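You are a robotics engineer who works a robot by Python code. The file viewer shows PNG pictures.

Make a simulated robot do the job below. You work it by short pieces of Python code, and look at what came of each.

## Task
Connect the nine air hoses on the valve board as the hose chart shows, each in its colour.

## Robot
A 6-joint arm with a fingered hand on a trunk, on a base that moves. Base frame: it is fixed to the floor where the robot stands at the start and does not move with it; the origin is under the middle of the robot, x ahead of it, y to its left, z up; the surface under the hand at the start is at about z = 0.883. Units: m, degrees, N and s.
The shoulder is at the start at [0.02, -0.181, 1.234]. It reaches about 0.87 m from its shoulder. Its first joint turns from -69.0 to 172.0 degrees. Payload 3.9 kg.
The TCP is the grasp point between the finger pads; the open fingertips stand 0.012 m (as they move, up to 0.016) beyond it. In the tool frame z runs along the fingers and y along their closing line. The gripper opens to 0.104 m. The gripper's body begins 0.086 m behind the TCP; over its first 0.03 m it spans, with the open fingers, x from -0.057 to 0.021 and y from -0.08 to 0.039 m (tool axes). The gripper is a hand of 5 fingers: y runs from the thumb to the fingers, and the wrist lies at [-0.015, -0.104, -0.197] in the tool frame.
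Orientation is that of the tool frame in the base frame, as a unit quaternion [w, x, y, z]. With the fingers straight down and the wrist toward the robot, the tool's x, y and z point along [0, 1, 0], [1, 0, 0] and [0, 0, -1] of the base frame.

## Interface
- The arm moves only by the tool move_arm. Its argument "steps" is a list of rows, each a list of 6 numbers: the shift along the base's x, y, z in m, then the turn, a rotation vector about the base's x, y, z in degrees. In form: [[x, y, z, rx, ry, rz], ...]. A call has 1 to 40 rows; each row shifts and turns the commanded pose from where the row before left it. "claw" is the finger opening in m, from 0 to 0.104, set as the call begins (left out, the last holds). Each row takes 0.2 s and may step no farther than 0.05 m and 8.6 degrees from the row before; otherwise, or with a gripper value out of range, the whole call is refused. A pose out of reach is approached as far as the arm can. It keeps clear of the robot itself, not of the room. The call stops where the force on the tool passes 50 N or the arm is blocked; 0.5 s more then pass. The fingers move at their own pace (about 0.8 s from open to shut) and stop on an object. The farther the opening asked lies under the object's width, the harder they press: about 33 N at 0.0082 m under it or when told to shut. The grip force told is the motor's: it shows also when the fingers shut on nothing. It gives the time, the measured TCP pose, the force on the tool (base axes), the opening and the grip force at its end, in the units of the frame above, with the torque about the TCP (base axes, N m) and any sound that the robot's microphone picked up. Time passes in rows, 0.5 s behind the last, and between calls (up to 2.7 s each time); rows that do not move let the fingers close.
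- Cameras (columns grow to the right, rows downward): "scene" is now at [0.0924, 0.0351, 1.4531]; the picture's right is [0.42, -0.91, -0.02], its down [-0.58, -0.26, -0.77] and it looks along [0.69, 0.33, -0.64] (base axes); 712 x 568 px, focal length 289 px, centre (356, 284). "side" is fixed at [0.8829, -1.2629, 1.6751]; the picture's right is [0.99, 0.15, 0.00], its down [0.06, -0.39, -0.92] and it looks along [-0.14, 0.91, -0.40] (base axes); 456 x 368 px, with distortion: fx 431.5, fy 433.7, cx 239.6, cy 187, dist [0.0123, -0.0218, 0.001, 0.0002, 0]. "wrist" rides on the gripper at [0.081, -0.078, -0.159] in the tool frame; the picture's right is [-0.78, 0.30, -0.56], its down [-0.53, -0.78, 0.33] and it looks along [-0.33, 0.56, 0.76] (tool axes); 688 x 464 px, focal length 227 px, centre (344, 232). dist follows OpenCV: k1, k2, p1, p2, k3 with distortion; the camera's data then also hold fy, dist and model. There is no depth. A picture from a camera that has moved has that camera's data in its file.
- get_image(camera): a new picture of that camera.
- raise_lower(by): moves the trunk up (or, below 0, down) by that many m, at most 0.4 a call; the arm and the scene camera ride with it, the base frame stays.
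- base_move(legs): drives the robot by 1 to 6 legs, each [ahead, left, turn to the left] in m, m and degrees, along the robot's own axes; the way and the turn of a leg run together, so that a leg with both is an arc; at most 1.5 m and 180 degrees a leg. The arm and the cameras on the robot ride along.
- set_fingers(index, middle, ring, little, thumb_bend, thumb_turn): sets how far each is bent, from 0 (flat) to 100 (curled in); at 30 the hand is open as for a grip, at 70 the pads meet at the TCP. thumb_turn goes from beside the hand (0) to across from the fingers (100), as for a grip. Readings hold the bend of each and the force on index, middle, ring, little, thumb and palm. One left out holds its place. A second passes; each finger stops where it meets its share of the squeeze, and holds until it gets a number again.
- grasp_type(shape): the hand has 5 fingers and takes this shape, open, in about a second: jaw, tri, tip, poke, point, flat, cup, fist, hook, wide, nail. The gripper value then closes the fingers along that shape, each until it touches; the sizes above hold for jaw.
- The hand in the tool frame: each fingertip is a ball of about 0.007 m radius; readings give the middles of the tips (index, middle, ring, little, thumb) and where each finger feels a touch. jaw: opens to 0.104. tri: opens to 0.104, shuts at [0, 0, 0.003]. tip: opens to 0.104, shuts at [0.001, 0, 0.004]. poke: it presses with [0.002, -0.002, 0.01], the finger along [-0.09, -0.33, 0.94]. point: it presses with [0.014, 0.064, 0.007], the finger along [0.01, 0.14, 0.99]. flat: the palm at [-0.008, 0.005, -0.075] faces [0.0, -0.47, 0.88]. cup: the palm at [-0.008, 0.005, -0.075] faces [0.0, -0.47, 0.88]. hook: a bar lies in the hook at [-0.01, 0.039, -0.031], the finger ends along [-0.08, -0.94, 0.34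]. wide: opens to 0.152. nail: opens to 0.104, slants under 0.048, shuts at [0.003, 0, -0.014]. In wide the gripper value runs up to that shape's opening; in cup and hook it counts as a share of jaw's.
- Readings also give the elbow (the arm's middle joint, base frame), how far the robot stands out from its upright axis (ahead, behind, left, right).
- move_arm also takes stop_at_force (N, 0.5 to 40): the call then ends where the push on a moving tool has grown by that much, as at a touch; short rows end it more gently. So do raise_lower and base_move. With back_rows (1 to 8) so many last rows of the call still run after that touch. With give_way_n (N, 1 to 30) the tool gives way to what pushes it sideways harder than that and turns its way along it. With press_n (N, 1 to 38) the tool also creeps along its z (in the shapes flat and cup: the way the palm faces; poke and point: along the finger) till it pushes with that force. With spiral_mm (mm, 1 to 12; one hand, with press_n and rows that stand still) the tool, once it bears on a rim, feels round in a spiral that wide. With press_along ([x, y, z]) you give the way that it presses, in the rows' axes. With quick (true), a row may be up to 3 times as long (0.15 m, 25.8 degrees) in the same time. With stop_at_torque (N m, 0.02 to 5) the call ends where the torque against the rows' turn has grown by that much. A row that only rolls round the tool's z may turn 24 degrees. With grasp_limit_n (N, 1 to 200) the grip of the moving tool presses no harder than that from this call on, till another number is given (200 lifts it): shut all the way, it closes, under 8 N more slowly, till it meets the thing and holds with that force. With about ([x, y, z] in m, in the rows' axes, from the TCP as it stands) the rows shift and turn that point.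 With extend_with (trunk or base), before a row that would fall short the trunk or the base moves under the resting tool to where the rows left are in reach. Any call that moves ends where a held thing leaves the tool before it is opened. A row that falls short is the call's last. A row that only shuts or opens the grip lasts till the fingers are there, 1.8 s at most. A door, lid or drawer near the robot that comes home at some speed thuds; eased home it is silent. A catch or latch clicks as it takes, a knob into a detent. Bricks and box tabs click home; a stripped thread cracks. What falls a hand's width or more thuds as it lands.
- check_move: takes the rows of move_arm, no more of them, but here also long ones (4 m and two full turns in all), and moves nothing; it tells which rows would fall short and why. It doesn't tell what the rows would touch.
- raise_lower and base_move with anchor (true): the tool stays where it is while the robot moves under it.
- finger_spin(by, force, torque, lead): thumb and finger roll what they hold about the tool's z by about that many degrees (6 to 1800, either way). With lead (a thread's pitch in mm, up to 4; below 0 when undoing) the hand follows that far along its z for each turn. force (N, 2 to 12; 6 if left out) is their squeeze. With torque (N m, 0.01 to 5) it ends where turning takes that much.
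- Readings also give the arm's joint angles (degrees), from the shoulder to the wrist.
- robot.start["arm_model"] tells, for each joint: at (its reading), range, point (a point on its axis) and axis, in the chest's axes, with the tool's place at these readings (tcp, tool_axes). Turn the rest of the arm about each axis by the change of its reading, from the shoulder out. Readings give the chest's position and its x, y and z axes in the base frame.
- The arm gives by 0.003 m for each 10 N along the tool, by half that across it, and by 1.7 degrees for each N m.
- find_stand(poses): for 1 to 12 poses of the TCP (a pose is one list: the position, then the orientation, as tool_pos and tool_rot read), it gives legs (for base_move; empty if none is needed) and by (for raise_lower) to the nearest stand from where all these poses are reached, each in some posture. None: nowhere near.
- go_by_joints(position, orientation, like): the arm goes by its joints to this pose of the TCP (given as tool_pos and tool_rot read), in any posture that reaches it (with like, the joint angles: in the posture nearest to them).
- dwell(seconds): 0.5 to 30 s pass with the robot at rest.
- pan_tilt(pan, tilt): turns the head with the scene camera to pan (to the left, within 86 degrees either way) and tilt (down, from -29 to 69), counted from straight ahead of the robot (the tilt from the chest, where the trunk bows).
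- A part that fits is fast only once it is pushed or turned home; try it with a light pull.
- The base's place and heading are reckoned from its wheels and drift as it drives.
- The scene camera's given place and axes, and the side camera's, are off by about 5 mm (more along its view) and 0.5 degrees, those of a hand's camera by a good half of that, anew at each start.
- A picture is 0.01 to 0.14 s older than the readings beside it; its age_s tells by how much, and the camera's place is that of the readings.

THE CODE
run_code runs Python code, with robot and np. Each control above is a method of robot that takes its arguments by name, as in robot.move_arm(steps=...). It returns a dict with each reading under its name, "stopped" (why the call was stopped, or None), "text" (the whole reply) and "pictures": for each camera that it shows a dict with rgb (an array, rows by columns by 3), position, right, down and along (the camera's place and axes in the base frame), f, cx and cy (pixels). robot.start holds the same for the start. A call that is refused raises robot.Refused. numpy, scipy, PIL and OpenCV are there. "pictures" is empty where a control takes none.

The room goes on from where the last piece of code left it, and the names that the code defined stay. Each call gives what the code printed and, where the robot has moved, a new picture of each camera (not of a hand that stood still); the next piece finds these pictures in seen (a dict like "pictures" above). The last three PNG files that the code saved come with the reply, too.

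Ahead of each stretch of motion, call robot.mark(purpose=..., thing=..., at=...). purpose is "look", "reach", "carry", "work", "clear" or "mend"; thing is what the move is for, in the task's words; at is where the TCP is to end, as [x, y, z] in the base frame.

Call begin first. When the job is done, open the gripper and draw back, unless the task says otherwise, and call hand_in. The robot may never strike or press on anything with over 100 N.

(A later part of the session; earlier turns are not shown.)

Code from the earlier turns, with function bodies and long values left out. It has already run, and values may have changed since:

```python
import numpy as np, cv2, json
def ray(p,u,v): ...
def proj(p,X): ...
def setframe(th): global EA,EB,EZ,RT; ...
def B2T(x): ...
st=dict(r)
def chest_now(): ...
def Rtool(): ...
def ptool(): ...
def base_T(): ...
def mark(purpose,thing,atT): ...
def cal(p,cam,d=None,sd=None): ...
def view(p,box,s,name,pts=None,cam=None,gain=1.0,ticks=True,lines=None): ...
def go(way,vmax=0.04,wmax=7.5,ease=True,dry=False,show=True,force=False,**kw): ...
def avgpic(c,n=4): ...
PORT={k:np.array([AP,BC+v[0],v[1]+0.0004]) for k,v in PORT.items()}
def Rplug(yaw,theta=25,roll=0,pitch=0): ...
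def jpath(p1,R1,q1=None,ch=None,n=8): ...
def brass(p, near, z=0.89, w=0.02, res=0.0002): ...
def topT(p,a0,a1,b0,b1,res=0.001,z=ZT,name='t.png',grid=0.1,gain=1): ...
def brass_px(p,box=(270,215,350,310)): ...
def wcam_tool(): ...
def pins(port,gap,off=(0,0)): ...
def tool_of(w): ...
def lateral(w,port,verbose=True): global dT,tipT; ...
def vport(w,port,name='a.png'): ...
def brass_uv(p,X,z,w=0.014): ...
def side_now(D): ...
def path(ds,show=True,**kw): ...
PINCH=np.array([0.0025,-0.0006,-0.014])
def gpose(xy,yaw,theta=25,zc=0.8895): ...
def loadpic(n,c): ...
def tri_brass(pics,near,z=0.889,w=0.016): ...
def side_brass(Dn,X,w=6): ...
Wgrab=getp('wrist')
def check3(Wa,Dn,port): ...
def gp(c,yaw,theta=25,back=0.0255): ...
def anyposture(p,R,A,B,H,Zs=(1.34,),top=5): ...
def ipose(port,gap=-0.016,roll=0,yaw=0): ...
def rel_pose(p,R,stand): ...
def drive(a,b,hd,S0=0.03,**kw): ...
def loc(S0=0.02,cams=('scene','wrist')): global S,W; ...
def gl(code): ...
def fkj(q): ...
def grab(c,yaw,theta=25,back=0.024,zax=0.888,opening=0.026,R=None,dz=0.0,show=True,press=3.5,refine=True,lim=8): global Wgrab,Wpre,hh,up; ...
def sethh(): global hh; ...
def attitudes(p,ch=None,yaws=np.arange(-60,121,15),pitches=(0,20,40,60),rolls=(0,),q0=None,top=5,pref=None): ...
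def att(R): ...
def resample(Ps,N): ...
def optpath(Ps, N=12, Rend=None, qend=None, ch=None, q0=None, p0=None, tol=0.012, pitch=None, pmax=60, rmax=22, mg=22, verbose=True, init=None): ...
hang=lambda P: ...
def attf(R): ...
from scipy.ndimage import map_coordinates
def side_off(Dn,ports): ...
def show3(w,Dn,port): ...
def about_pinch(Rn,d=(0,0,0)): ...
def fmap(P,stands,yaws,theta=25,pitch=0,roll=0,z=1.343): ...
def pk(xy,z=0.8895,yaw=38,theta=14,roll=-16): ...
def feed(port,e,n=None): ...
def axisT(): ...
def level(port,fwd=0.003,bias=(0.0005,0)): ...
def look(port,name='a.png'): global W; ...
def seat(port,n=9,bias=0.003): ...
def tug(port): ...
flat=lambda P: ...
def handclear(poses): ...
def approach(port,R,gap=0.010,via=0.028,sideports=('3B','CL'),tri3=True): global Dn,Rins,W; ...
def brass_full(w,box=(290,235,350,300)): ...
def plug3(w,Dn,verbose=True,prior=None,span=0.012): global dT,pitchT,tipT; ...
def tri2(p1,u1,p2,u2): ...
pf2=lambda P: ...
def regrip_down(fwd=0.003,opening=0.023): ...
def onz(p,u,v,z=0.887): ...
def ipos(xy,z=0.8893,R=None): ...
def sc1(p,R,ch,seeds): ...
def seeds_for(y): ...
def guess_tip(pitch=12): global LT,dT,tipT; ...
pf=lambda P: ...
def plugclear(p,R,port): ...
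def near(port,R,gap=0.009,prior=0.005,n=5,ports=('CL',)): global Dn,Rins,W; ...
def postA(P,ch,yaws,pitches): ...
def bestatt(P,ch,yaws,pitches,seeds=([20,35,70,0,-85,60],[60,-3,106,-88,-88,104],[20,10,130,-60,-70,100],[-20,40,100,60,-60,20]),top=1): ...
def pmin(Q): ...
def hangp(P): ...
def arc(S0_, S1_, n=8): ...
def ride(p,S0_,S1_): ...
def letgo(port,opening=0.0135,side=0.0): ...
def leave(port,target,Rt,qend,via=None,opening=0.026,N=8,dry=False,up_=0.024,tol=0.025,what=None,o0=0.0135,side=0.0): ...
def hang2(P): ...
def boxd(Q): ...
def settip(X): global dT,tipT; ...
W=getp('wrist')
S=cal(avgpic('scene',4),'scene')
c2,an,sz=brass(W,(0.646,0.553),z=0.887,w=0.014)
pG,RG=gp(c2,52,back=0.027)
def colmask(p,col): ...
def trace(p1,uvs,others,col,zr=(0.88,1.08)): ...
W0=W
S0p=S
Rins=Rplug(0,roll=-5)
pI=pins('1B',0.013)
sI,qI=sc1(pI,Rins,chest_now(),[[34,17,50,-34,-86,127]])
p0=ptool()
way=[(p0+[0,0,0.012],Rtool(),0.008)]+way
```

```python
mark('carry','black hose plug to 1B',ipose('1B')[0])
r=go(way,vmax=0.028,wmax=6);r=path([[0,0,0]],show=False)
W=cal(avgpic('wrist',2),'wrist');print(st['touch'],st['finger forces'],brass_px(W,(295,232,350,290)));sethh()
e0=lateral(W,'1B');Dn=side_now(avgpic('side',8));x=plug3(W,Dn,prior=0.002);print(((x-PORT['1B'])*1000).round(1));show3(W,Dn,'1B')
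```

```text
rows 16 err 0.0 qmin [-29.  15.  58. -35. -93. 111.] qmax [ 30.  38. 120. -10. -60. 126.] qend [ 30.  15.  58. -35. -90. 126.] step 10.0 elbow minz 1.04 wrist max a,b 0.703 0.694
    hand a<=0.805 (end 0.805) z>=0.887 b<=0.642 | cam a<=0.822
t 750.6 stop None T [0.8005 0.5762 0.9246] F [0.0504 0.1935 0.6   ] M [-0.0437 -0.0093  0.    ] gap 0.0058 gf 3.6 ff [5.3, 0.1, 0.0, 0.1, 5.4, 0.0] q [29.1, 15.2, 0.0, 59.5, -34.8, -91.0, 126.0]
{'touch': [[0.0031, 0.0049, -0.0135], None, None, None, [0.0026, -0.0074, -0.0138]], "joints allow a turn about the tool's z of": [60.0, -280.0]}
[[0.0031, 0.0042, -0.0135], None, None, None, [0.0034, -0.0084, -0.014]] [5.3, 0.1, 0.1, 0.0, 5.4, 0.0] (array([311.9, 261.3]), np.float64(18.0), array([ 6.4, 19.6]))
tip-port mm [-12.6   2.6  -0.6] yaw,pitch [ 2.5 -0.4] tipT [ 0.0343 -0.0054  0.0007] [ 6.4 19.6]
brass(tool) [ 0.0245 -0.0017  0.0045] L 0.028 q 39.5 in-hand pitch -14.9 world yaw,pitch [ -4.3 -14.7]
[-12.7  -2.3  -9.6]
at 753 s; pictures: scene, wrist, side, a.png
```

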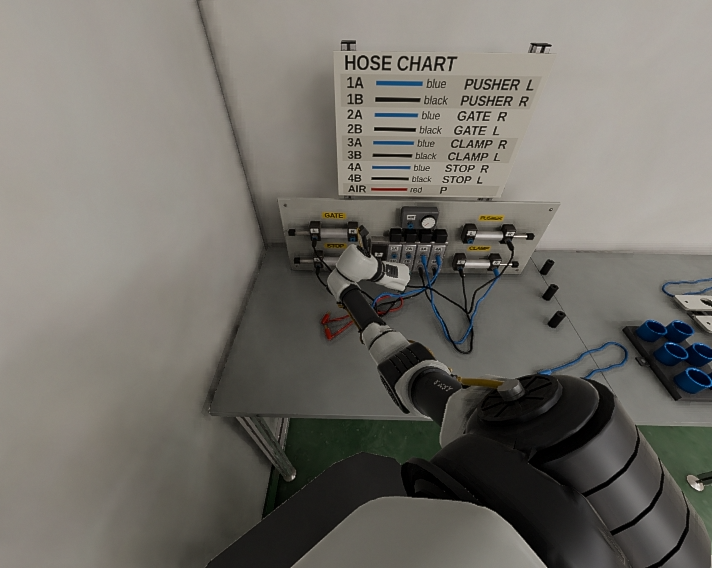

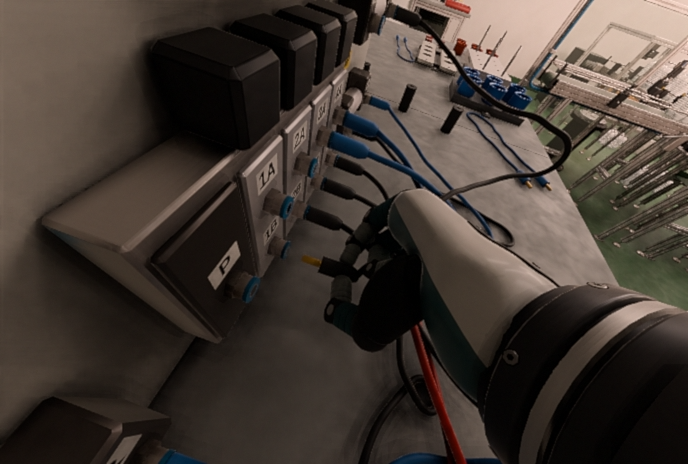

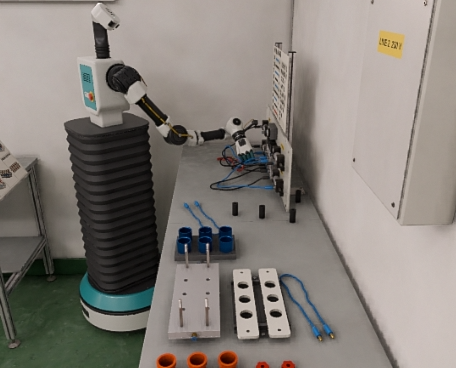

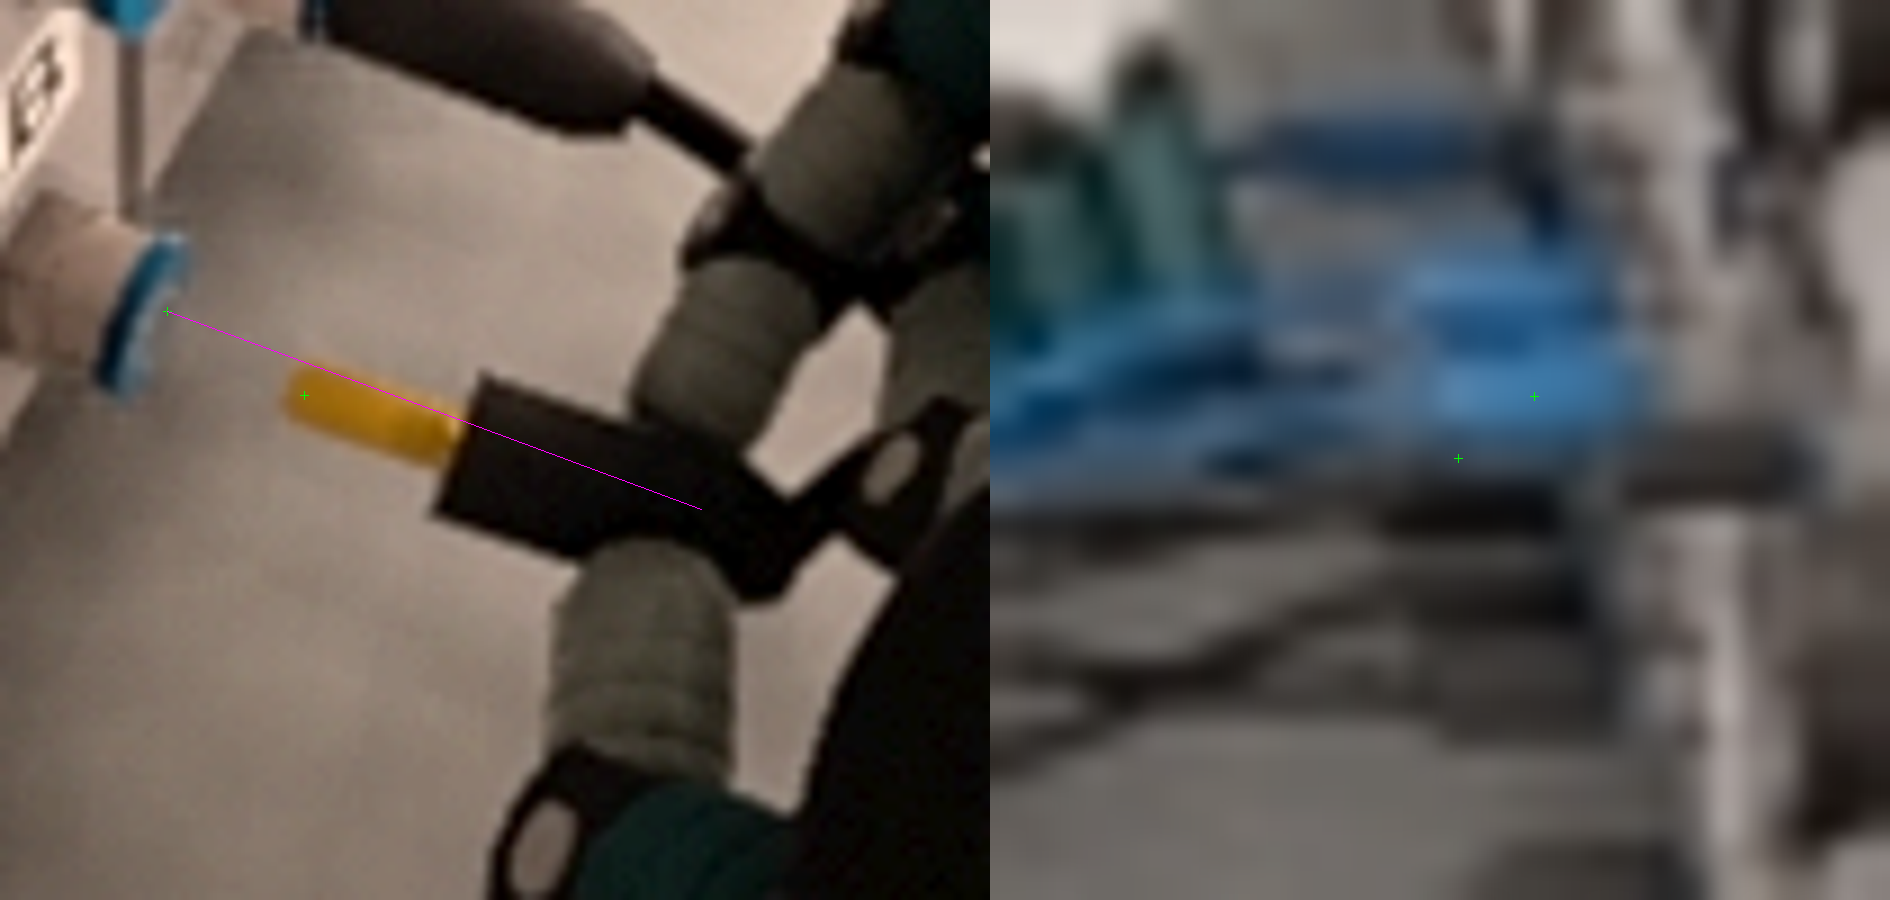

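```python
e0=lateral(W,'1B',verbose=False);mark('work','push the black hose plug into 1B',ipose('1B')[0])
r=path([[0.003,-0.0006,0.0005]]*2,show=False);x=feed('1B',np.array([-0.0085,0,0]));look('1B');print(st['touch'],st['finger forces'])
```

```text
feed: stop True tip-port [ 4.3 -0.6 -1.2] F [-0.7  0.1  0.6]
brass (array([314.3, 264. ]), np.float64(14.4), array([ 6.2, 15.1]))
[[0.0035, 0.0051, -0.0134], None, None, None, [0.0026, -0.0081, -0.0146]] [6.3, 0.1, 0.0, 0.0, 6.3, 0.0]
at 756 s; pictures: scene, wrist, side, a.png
```

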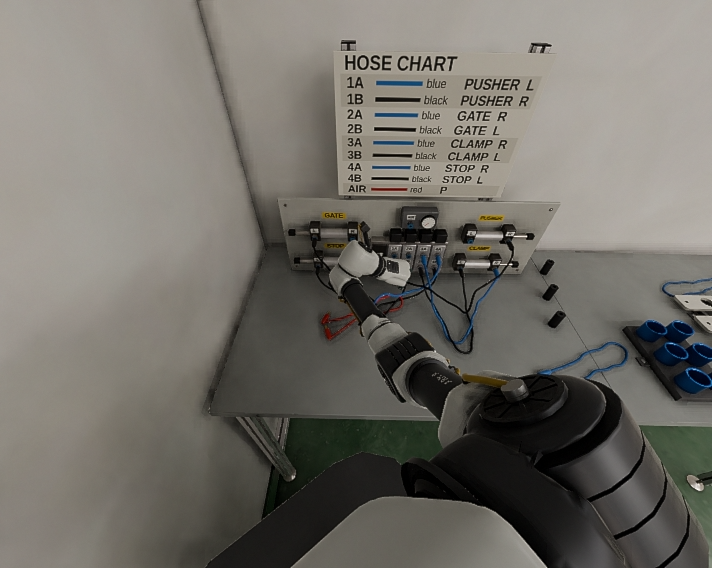

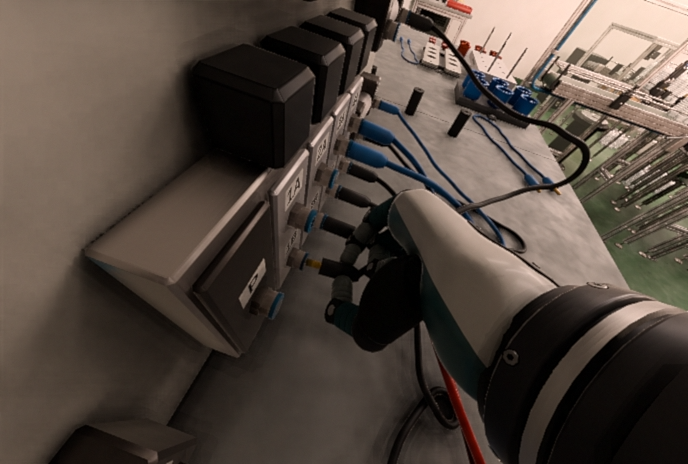

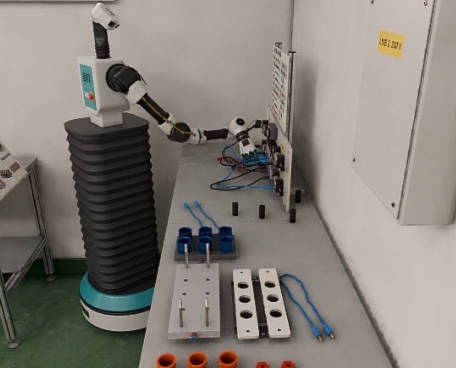

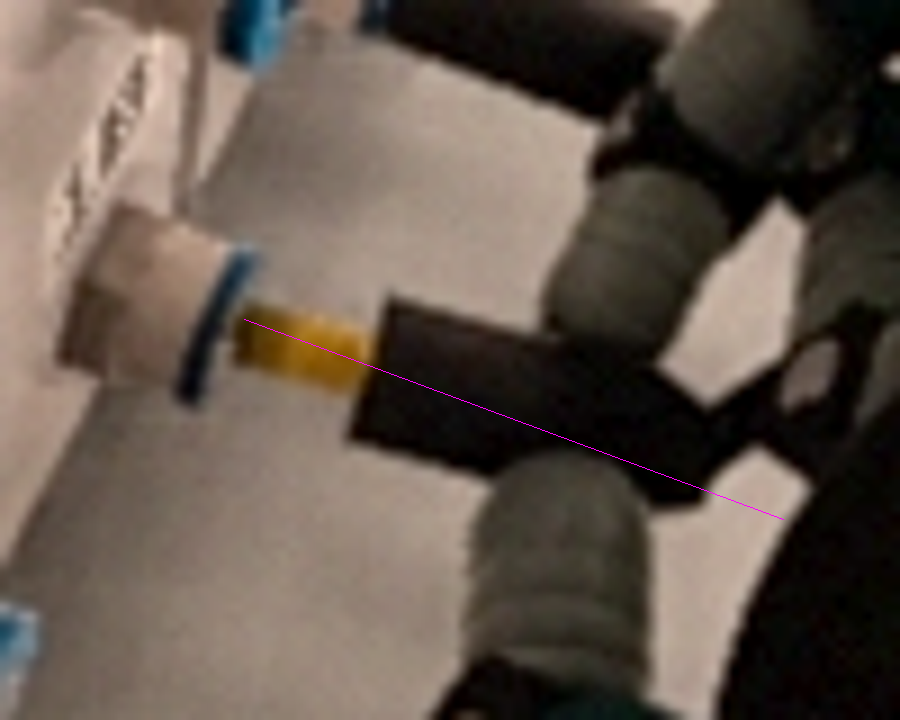

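```python
sethh();print(((ptool()+Rtool()@axisT()-PORT['1B'])*1000).round(1));level('1B',fwd=0.004,bias=(0.0015,0));look('1B');print(st['finger forces'],st['finger_gap'],((ptool()+Rtool()@axisT()-PORT['1B'])*1000).round(1))
```

```text
[-30.7  -5.2  -0.5]
level [4.  6.7 0.5] stop False F [-5.2 -2.3 -0.3] [[0.0039, 0.0046, -0.0128], None, None, None, [0.0016, -0.0076, -0.0154]]
brass (array([317.1, 258.7]), np.float64(26.8), array([ 6.1, 13. ]))
[9.5, 0.0, 0.0, 0.1, 7.0, 0.1] 0.0063 [-30.2   0.8  -1.8]
at 757 s; pictures: scene, wrist, side, a.png
```

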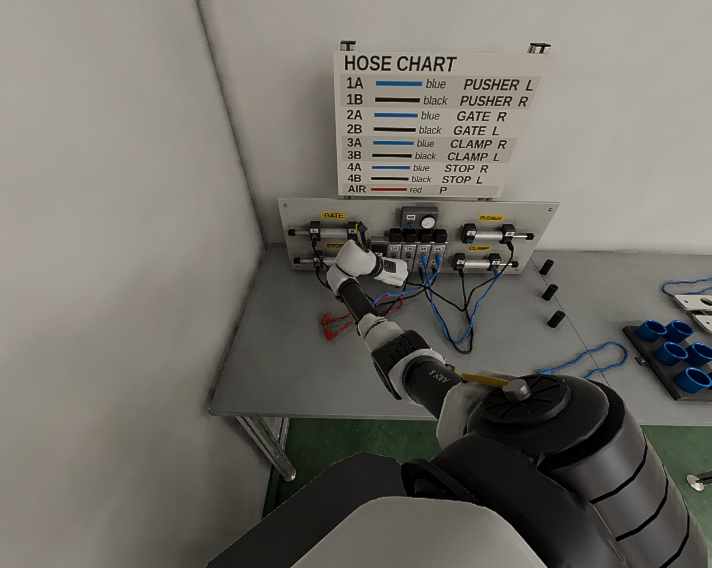

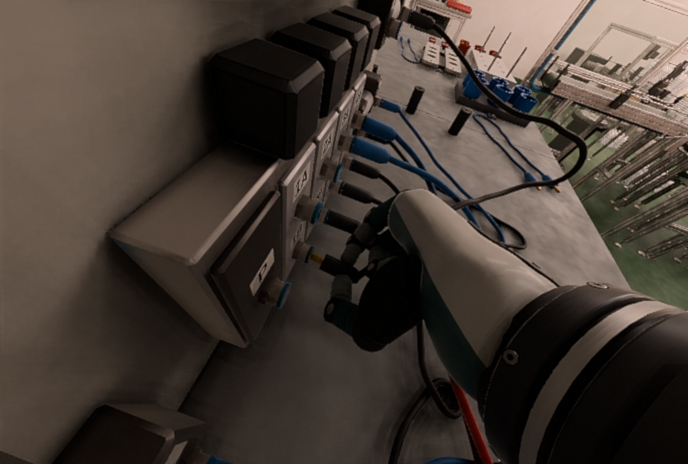

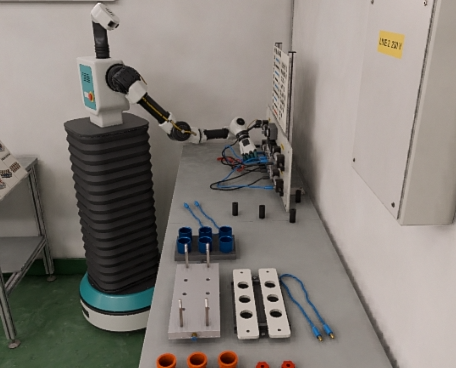

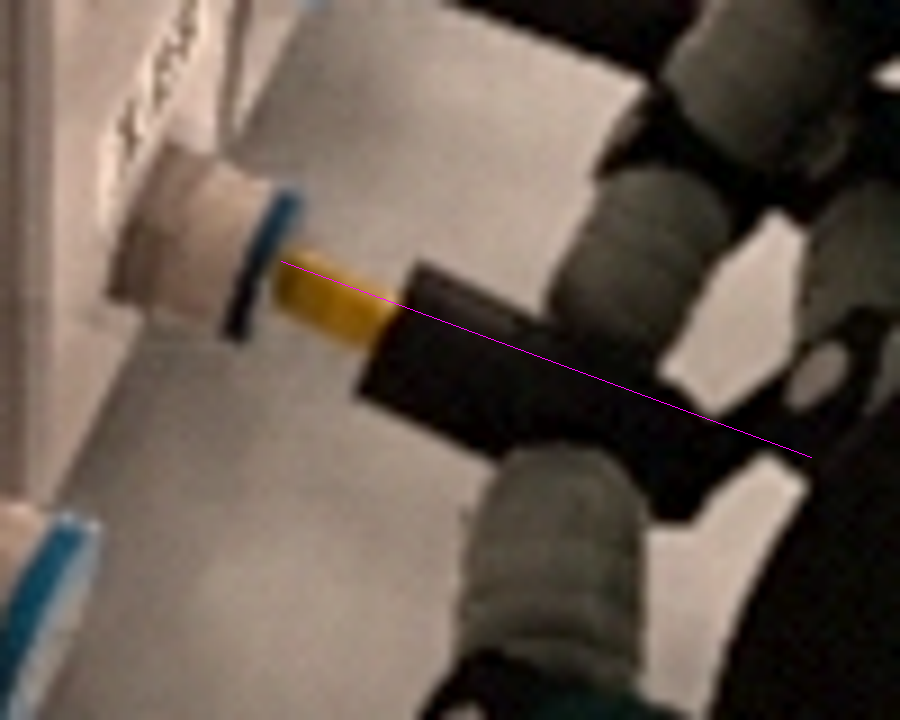

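```python
r=path([[0.0008,-0.0009,0.0003]]*3+[[0.001,0,0]]*2,stop_at_force=5,show=False);look('1B');print(bool(r['stopped']),(np.array(r['wrist_force'])@RT).round(1),st['touch'],st['finger forces'],((ptool()+Rtool()@axisT()-PORT['1B'])*1000).round(1))
```

```text
brass (array([318.9, 261.7]), np.float64(12.2), array([5.7, 7.2]))
False [-5.1 -0.8 -0.2] [[0.0041, 0.0053, -0.0126], None, None, None, [0.0014, -0.008, -0.015]] [9.0, 0.0, 0.1, 0.0, 8.7, 0.0] [-25.1  -0.8   0.8]
at 759 s; pictures: scene, wrist, side, a.png
```

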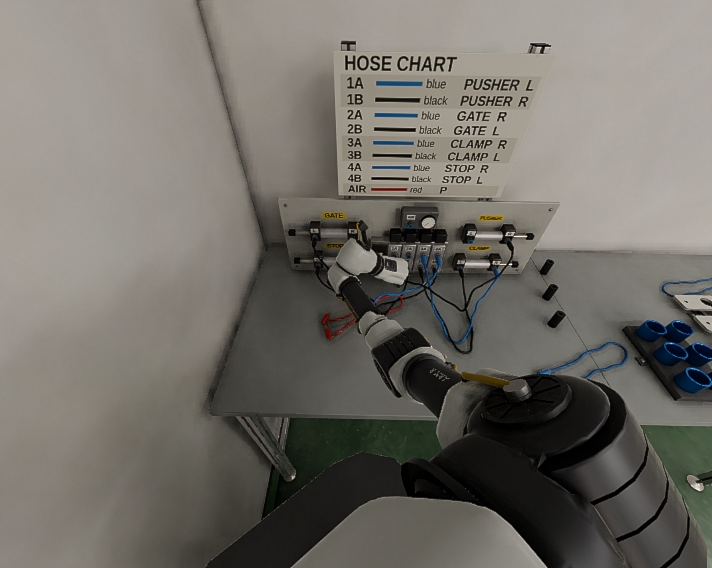

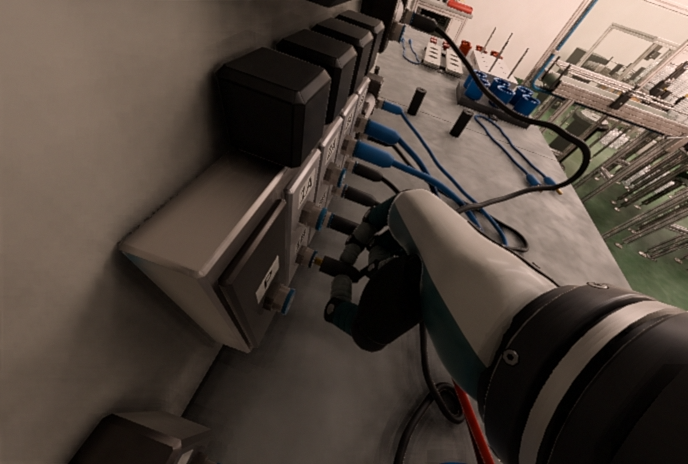

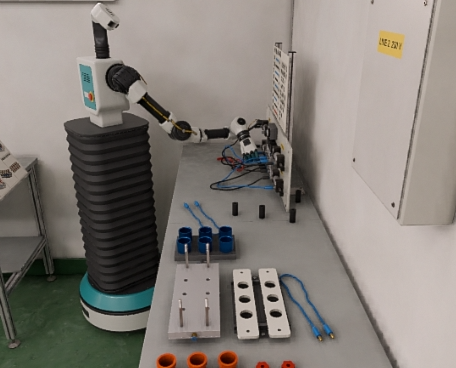

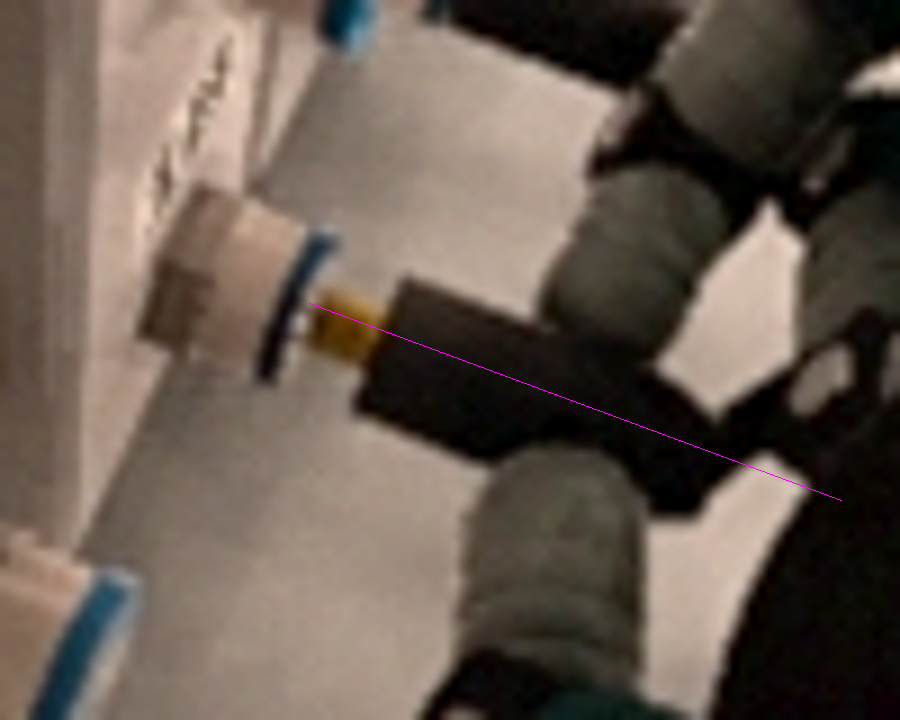

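```python
okk=seat('1B',n=8,bias=0.002);print(okk)
if okk: tug('1B')
```

```text
grip [20.4, 0.0, 0.0, 0.1, 19.3, 0.0] [[0.0043, 0.0048, -0.0119], None, None, None, [0.0026, -0.0076, -0.0132]] [-4.1 -1.  -0.2]
t 761.2 stop None T [0.8317 0.5771 0.9255] F [-20.7737  -1.2049   1.6   ] M [-0.0218 -0.2423 -0.05  ] gap 0.0059 gf 21.6 ff [23.4, 0.1, 0.0, 0.0, 21.7, 0.1] q [38.0, 15.7, 0.0, 43.9, -35.9, -84.5, 128.4]
{'touch': [[0.0034, 0.0057, -0.0129], None, None, None, [0.0012, -0.007, -0.0145]], "joints allow a turn about the tool's z of": [30.0, -220.0], 'heard': 'snap'}
brass None
True
pull [ 1.7 -1.7 -1. ] back [-0.0142 -0.0006  0.0006]
brass None
at 762 s; pictures: scene, wrist, side, a.png, b.png
```

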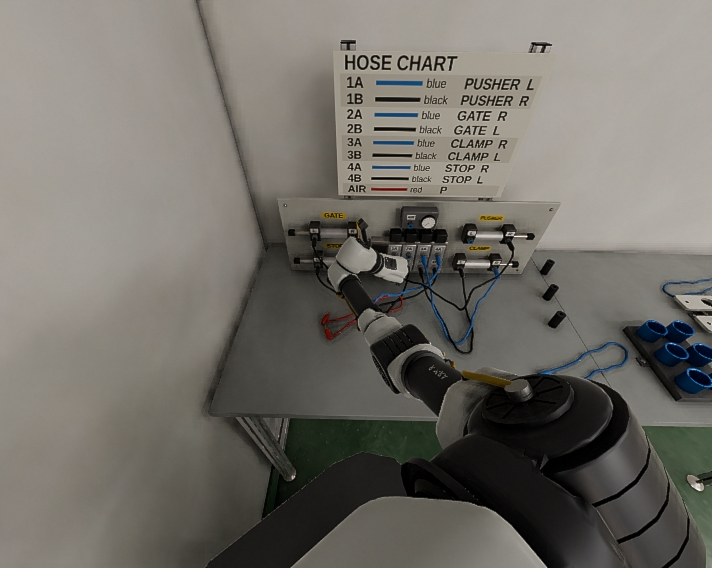

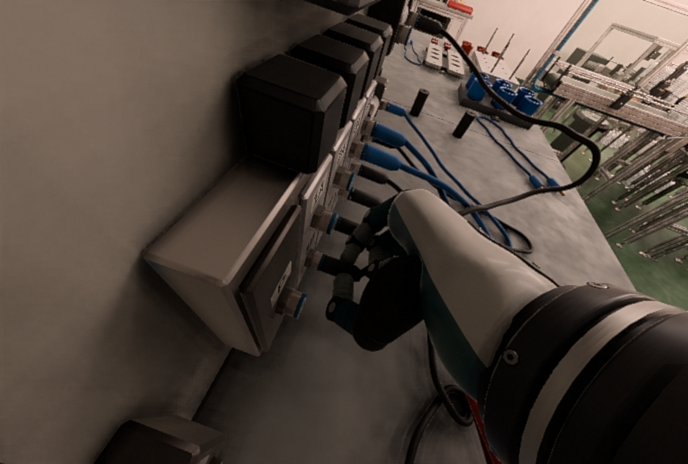

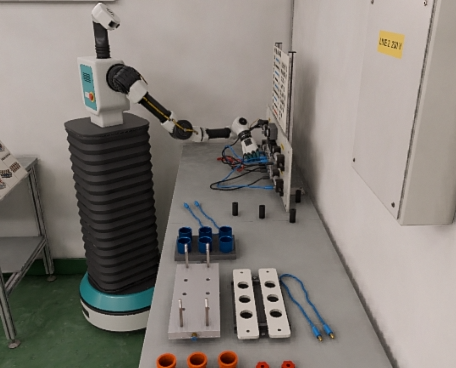

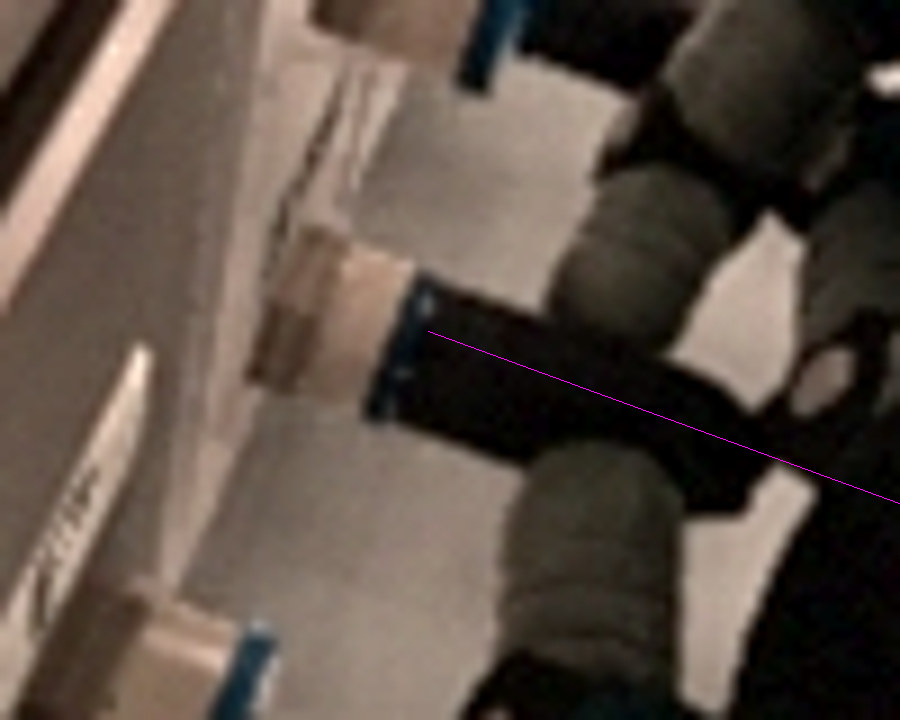

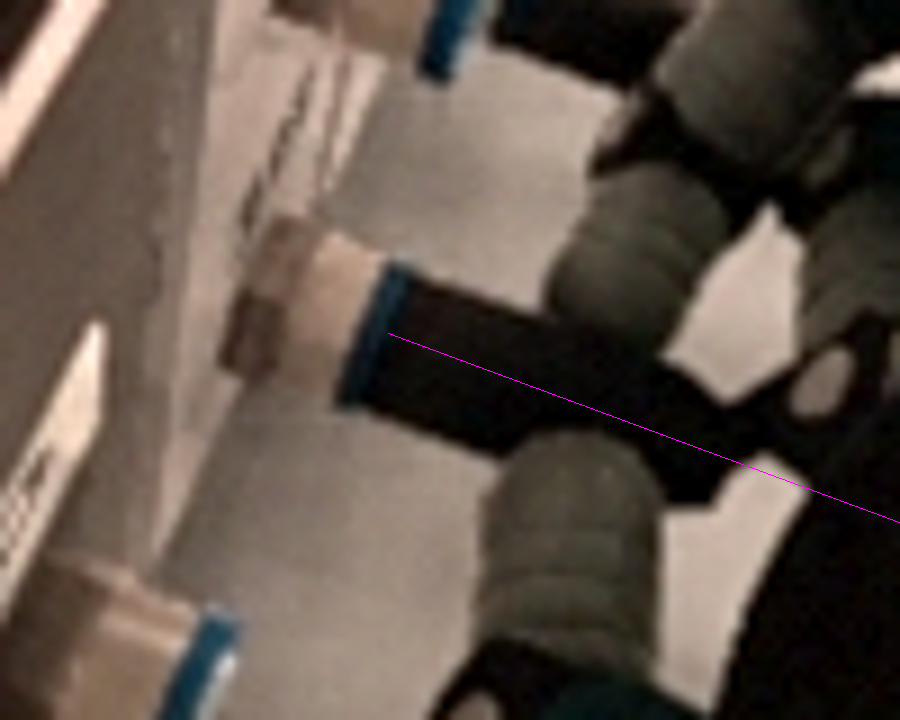

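```python
S=cal(avgpic('scene',4),'scene');topT(S,0.54,0.80,0.60,0.90,0.0003,z=0.887,name='a.png',grid=0.05,gain=1.6)
view(W0,(0,330,260,464),5,'b.png',gain=1.8)
view(side_now(avgpic('side',6)),(205,135,265,180),18,'c.png',gain=1.3)
```

```text
at 762 s; pictures: a.png, b.png, c.png
```

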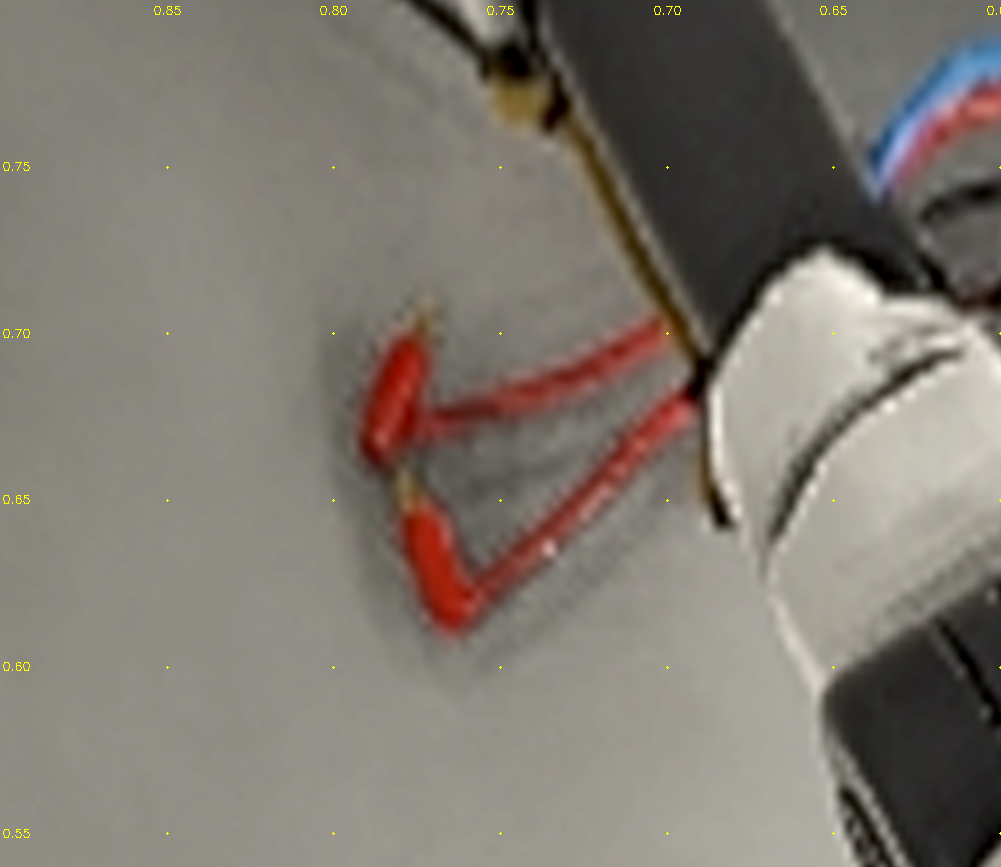

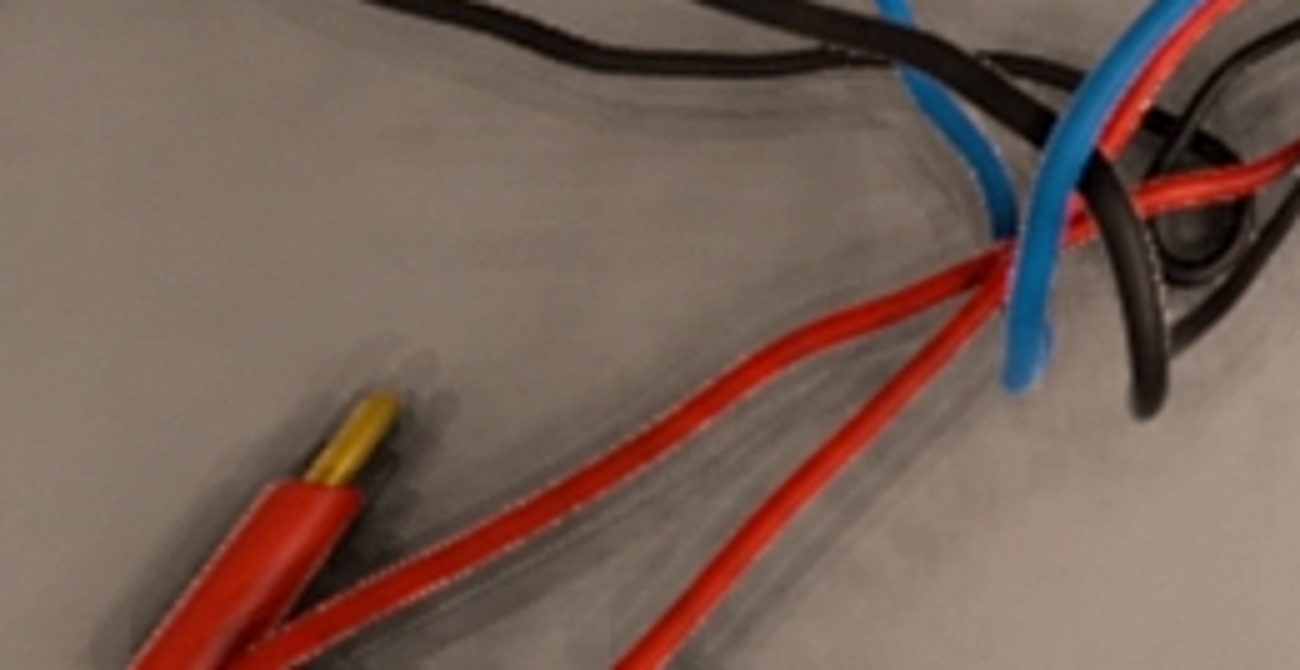

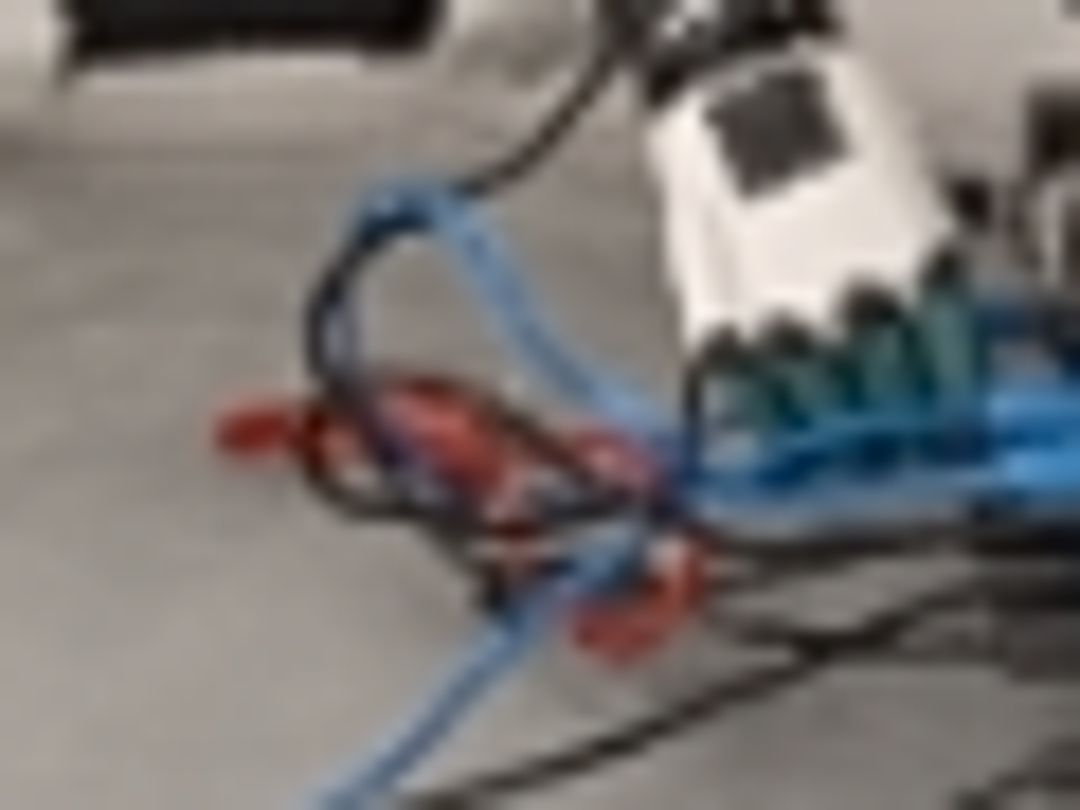

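```python
view(Wgrab,(0,10,400,330),4,'a.png',gain=1.8)
bs=base_T();print(bs)
fmap((0.735,0.605,0.92),[bs],range(-50,150,10))
fmap((0.735,0.605,0.92),[bs],range(-50,150,10),theta=10)
for P in [(0.74,0.58,1.1),(0.73,0.55,1.25),(0.72,0.54,1.42),(0.62,0.70,1.42),(0.55,0.88,1.3),(0.52,0.75,1.1),(0.52,0.6,0.92)]:
    print(P,bestatt(P,chest_now(),range(-60,181,30),(0,20,40,60),seeds=([20,35,70,0,-85,60],[40,10,80,-40,-88,110]),top=5))
```

```text
(np.float64(0.09758099229304873), np.float64(0.6942250916251429), np.float64(36.50702045655234))
P [0.735 0.605 0.92 ] th 25
                     -50 -40 -30 -20 -10   0  10  20  30  40  50  60  70  80  90 100 110 120 130 140
(0.1, 0.69, 36.51)     0   1   4   7  12  16  22  26  32  38  44  42  42  40  34  32  33  35  36  39
P [0.735 0.605 0.92 ] th 10
                     -50 -40 -30 -20 -10   0  10  20  30  40  50  60  70  80  90 100 110 120 130 140
(0.1, 0.69, 36.51)     0   .   .   1   4   8  12  16  21  25  30  34  38  43  43  44  42  40  38  38
(0.74, 0.58, 1.1) [(27, 0, 40, [9, 15, 104, -52, -88, 140]), (27, 0, 40, [9, 15, 104, -52, -88, 140]), (26, 150, 0, [27, 62, 78, 96, -89, -19]), (26, 150, 0, [27, 62, 78, 96, -89, -19]), (25, 30, 40, [-14, 42, 119, -25, -70, 147])]
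(0.73, 0.55, 1.25) [(25, 0, 60, [10, 25, 117, -54, -90, 143]), (25, 0, 60, [10, 25, 117, -54, -90, 143]), (11, -30, 60, [29, 15, 91, -79, -104, 147]), (11, -30, 60, [29, 15, 91, -79, -104, 147]), (10, 150, 0, [45, 68, 79, 99, -105, -9])]
(0.72, 0.54, 1.42) [(15, 0, 60, [39, 27, 120, -49, -100, 113]), (15, 0, 60, [39, 27, 121, -49, -100, 113]), (13, -30, 60, [50, 17, 95, -82, -102, 122]), (13, -30, 60, [50, 17, 95, -82, -102, 122]), (12, 120, 20, [62, 73, 80, 101, -103, 32])]
(0.62, 0.7, 1.42) [(24, 150, 60, [47, 63, 87, 140, -86, 43]), (24, 150, 60, [47, 63, 87, 140, -86, 43]), (17, 120, 20, [52, 71, 116, 101, -88, 63]), (17, 120, 20, [52, 71, 116, 101, -88, 63]), (16, 150, 40, [58, 58, 89, 124, -99, 43])]
(0.55, 0.88, 1.3) [(36, 150, 60, [34, 33, 108, 109, -75, 49]), (36, 150, 60, [34, 33, 108, 109, -75, 49]), (25, 150, 40, [42, 29, 111, 95, -90, 49]), (25, 150, 40, [42, 29, 111, 95, -90, 49]), (10, 120, 40, [30, 28, 134, 62, -83, 76])]
(0.52, 0.75, 1.1) [(28, 150, 60, [1, 53, 101, 136, -68, 6]), (28, 150, 60, [1, 53, 101, 136, -68, 6]), (27, 150, 40, [-1, 61, 113, 123, -61, 9]), (27, 150, 40, [-1, 61, 113, 123, -61, 9]), (18, 150, 20, [-2, 67, 126, 104, -56, 18])]
(0.52, 0.6, 0.92) [(33, 150, 40, [-11, 55, 80, 130, -78, -30]), (24, 180, 0, [-16, 64, 107, 104, -68, -41]), (24, 180, 0, [-16, 64, 107, 104, -68, -41]), (19, 180, 20, [0, 49, 88, 105, -96, -37]), (19, 180, 20, [0, 49, 88, 105, -96, -37])]
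at 762 s; pictures: a.png
```

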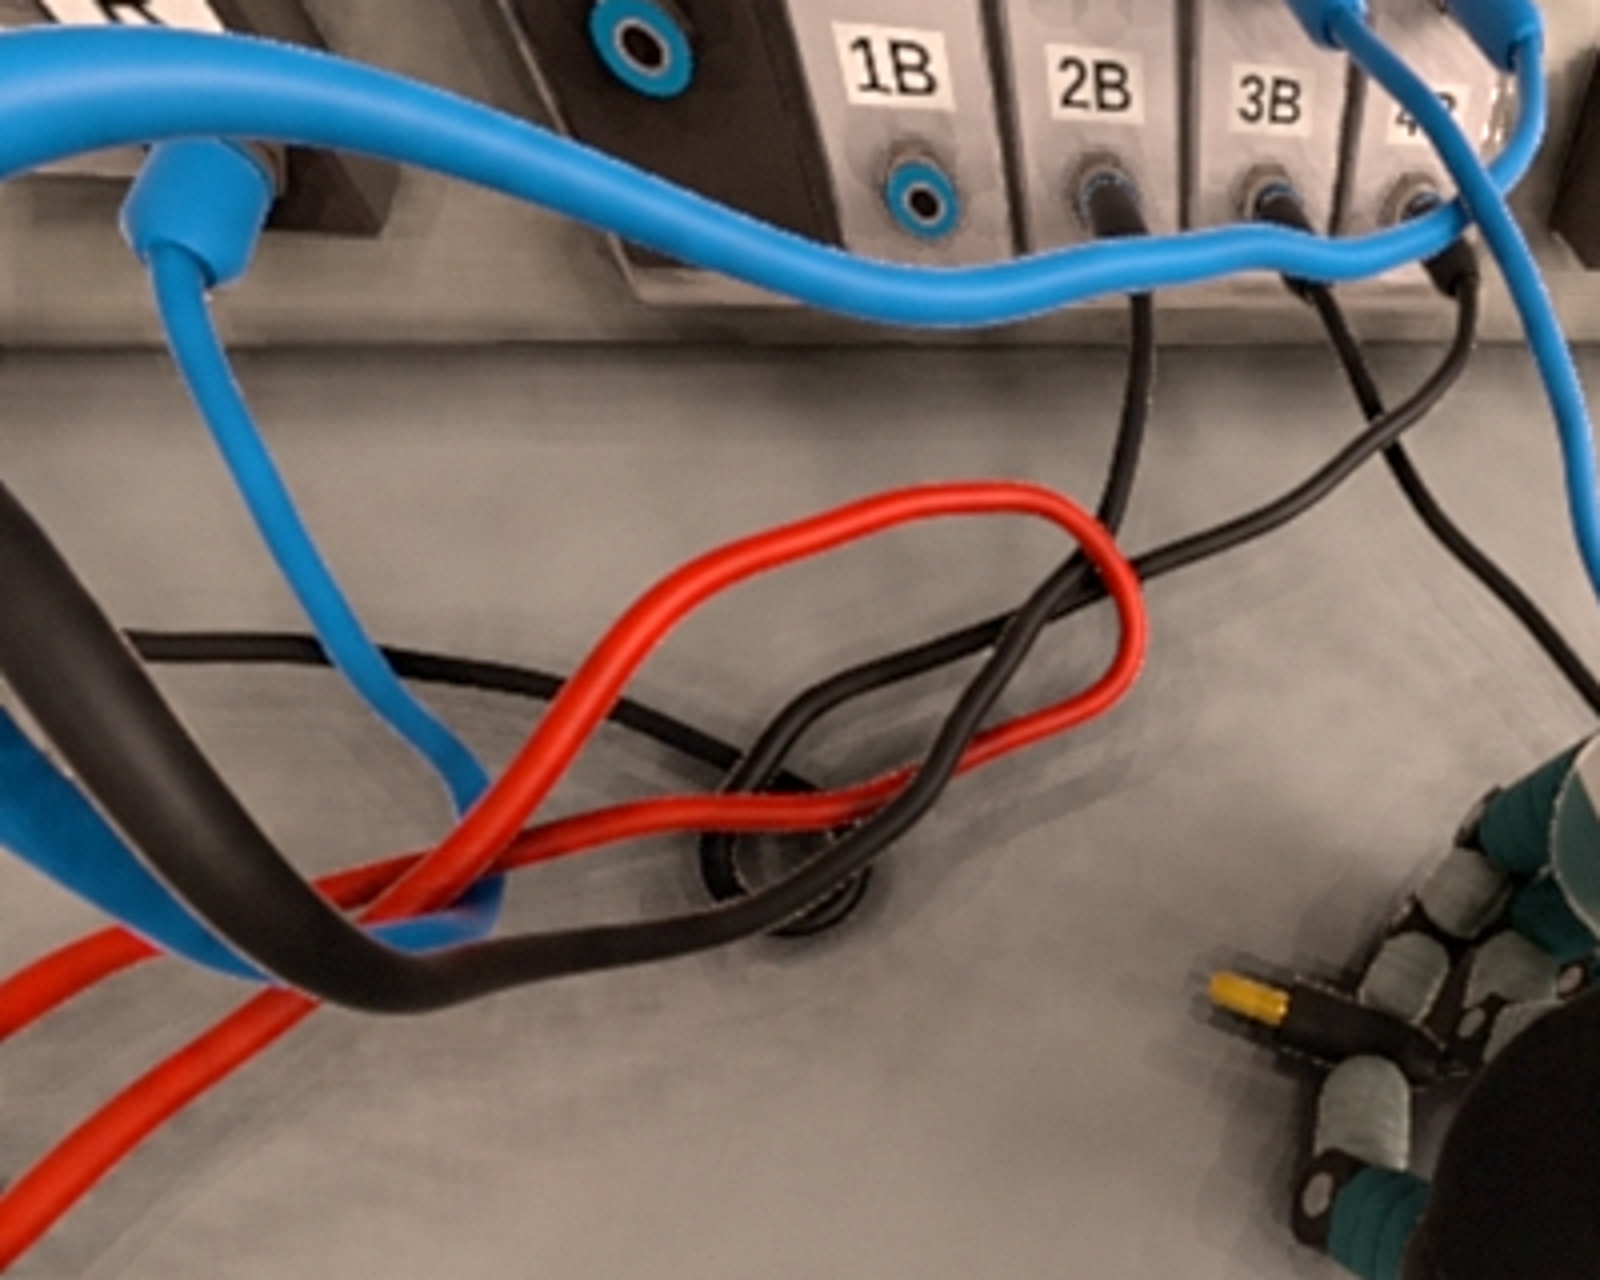

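```python
Rt=Rplug(110,theta=12);Xr=np.array([0.735,0.602,0.935]);pR=Xr-Rt@PINCH
sR,qR=sc1(pR,Rt,chest_now(),[[0,50,90,60,-50,30]]);print(pR,sR,qR)
pUp=pR+[0,0,0.10];sU,qU=sc1(pUp,Rt,chest_now(),[qR]);print(sU,qU)
leave('1B',pUp,Rt,qU,dry=True,N=10,via=[np.array([0.795,0.585,0.985]),np.array([0.765,0.60,1.04])],tol=0.012)
wayR,QR_=optpath([pR+[0,0,0.08],(0.735,0.57,1.2),(0.71,0.57,1.42),(0.58,0.78,1.42),(0.50,0.87,1.26),(0.53,0.72,1.08),(0.57,0.55,0.90)],N=24,q0=qR,p0=pR,pitch=lambda P:np.clip((P[2]-0.93)/0.3,0,1)*45,wp=3,tol=0.015,rmax=25,verbose=True)
```

```text
[0.7354 0.6026 0.9208] 44.30015014757768 [ -2.3647  46.4718  97.3647  41.6568 -54.3002  26.9954]
35.2183217398745 [ -5.8825  64.7859 108.7817  50.8038 -55.7066  41.0746]
[0.812 0.581 0.961] [ 6 -1  0] [ 28  19  69 -26 -92 117] off 0.002 clr 0.14
[0.804 0.583 0.973] [15 -1  4] [ 23  23  80 -17 -92 110] off 0.002 clr 0.15
[0.796 0.585 0.985] [26  0  6] [ 18  27  89  -8 -90 104] off 0.001 clr 0.17
[0.789 0.588 0.997] [38  0  6] [ 13  33  96   2 -87  97] off 0.001 clr 0.19
[0.782 0.592 1.009] [50  0  6] [  9  39 101  12 -83  90] off 0.0 clr 0.22
[0.776 0.595 1.022] [61 -1  5] [  6  46 104  21 -78  83] off 0.001 clr 0.25
[0.77  0.599 1.033] [73 -3  4] [  4  52 106  31 -72  76] off 0.002 clr 0.28
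[0.761 0.603 1.034] [84 -4  3] [  1  57 107  39 -67  66] off 0.004 clr 0.29
[0.749 0.606 1.027] [96 -7  2] [ -2  61 107  46 -61  55] off 0.005 clr 0.3
[0.735 0.603 1.021] [110 -13   0] [ -6  65 109  51 -56  41] off 0.0 clr 0.32
rows 19 err 0.0 qmin [ -6.  16.  50. -35. -92.  41.] qmax [ 35.  65. 109.  51. -56. 127.] qend [ -6.  65. 109.  51. -56.  41.] step 9.0 elbow minz 1.07 wrist max a,b 0.731 0.697
    hand a<=0.832 (end 0.796) z>=0.941 b<=0.645 | cam a<=0.850
[0.741 0.612 0.973] [108   4  12] [  6  54  91  69 -63  30] off 0.013 clr 0.28
[0.74  0.601 1.037] [111  16  20] [ 13  62  85  89 -72  29] off 0.007 clr 0.31
[0.737 0.587 1.099] [116  26  23] [ 18  66  79 102 -80  28] off 0.002 clr 0.33
[0.736 0.577 1.159] [121  35  22] [ 24  69  73 113 -86  27] off 0.001 clr 0.34
[0.733 0.573 1.218] [126  42  18] [ 30  71  69 120 -90  26] off 0.003 clr 0.35
[0.729 0.572 1.277] [129  45  12] [ 37  72  67 125 -93  26] off 0.003 clr 0.35
[0.723 0.571 1.338] [130  45   5] [ 44  73  68 127 -94  26] off 0.004 clr 0.36
[0.712 0.575 1.393] [132  45  -1] [ 50  74  70 128 -94  28] off 0.006 clr 0.37
[0.691 0.603 1.419] [136  45  -4] [ 53  71  74 129 -94  30] off 0.003 clr 0.36
[0.662 0.652 1.422] [144  45  -6] [ 54  65  80 130 -94  33] off 0.003 clr 0.34
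[0.629 0.703 1.421] [151  45  -8] [ 55  58  86 129 -93  35] off 0.002 clr 0.32
[0.597 0.752 1.418] [157  45 -10] [ 55  51  91 128 -92  36] off 0.003 clr 0.3
[0.569 0.792 1.395] [162  45 -11] [ 52  44  96 125 -91  36] off 0.003 clr 0.27
[0.545 0.823 1.35 ] [166  45 -11] [ 47  38  99 122 -91  34] off 0.003 clr 0.24
[0.521 0.846 1.302] [168  45 -11] [ 41  33 103 118 -91  31] off 0.001 clr 0.21
[0.504 0.853 1.256] [169  45 -11] [ 35  31 105 116 -91  27] off 0.013 clr 0.2
[0.508 0.829 1.207] [169  41  -8] [ 29  34 106 114 -92  22] off 0.002 clr 0.21
[0.516 0.792 1.161] [169  35  -4] [ 24  40 107 113 -93  16] off 0.003 clr 0.23
[0.524 0.752 1.116] [170  28   0] [ 18  46 108 110 -93   9] off 0.002 clr 0.25
[0.532 0.713 1.072] [170  21   4] [ 13  51 108 106 -92   1] off 0.0 clr 0.27
[0.541 0.673 1.028] [171  15   7] [  7  54 108 102 -91  -7] off 0.001 clr 0.27
[0.552 0.632 0.985] [172   8  11] [  1  57 106  96 -88 -15] off 0.002 clr 0.27
[0.564 0.592 0.943] [171   3  14] [ -4  58 103  91 -85 -22] off 0.004 clr 0.27
[0.57 0.55 0.9 ] [170   0  17] [ -8  57  99  86 -81 -28] off 0.0 clr 0.28
at 762 s; pictures: scene, wrist, side
```

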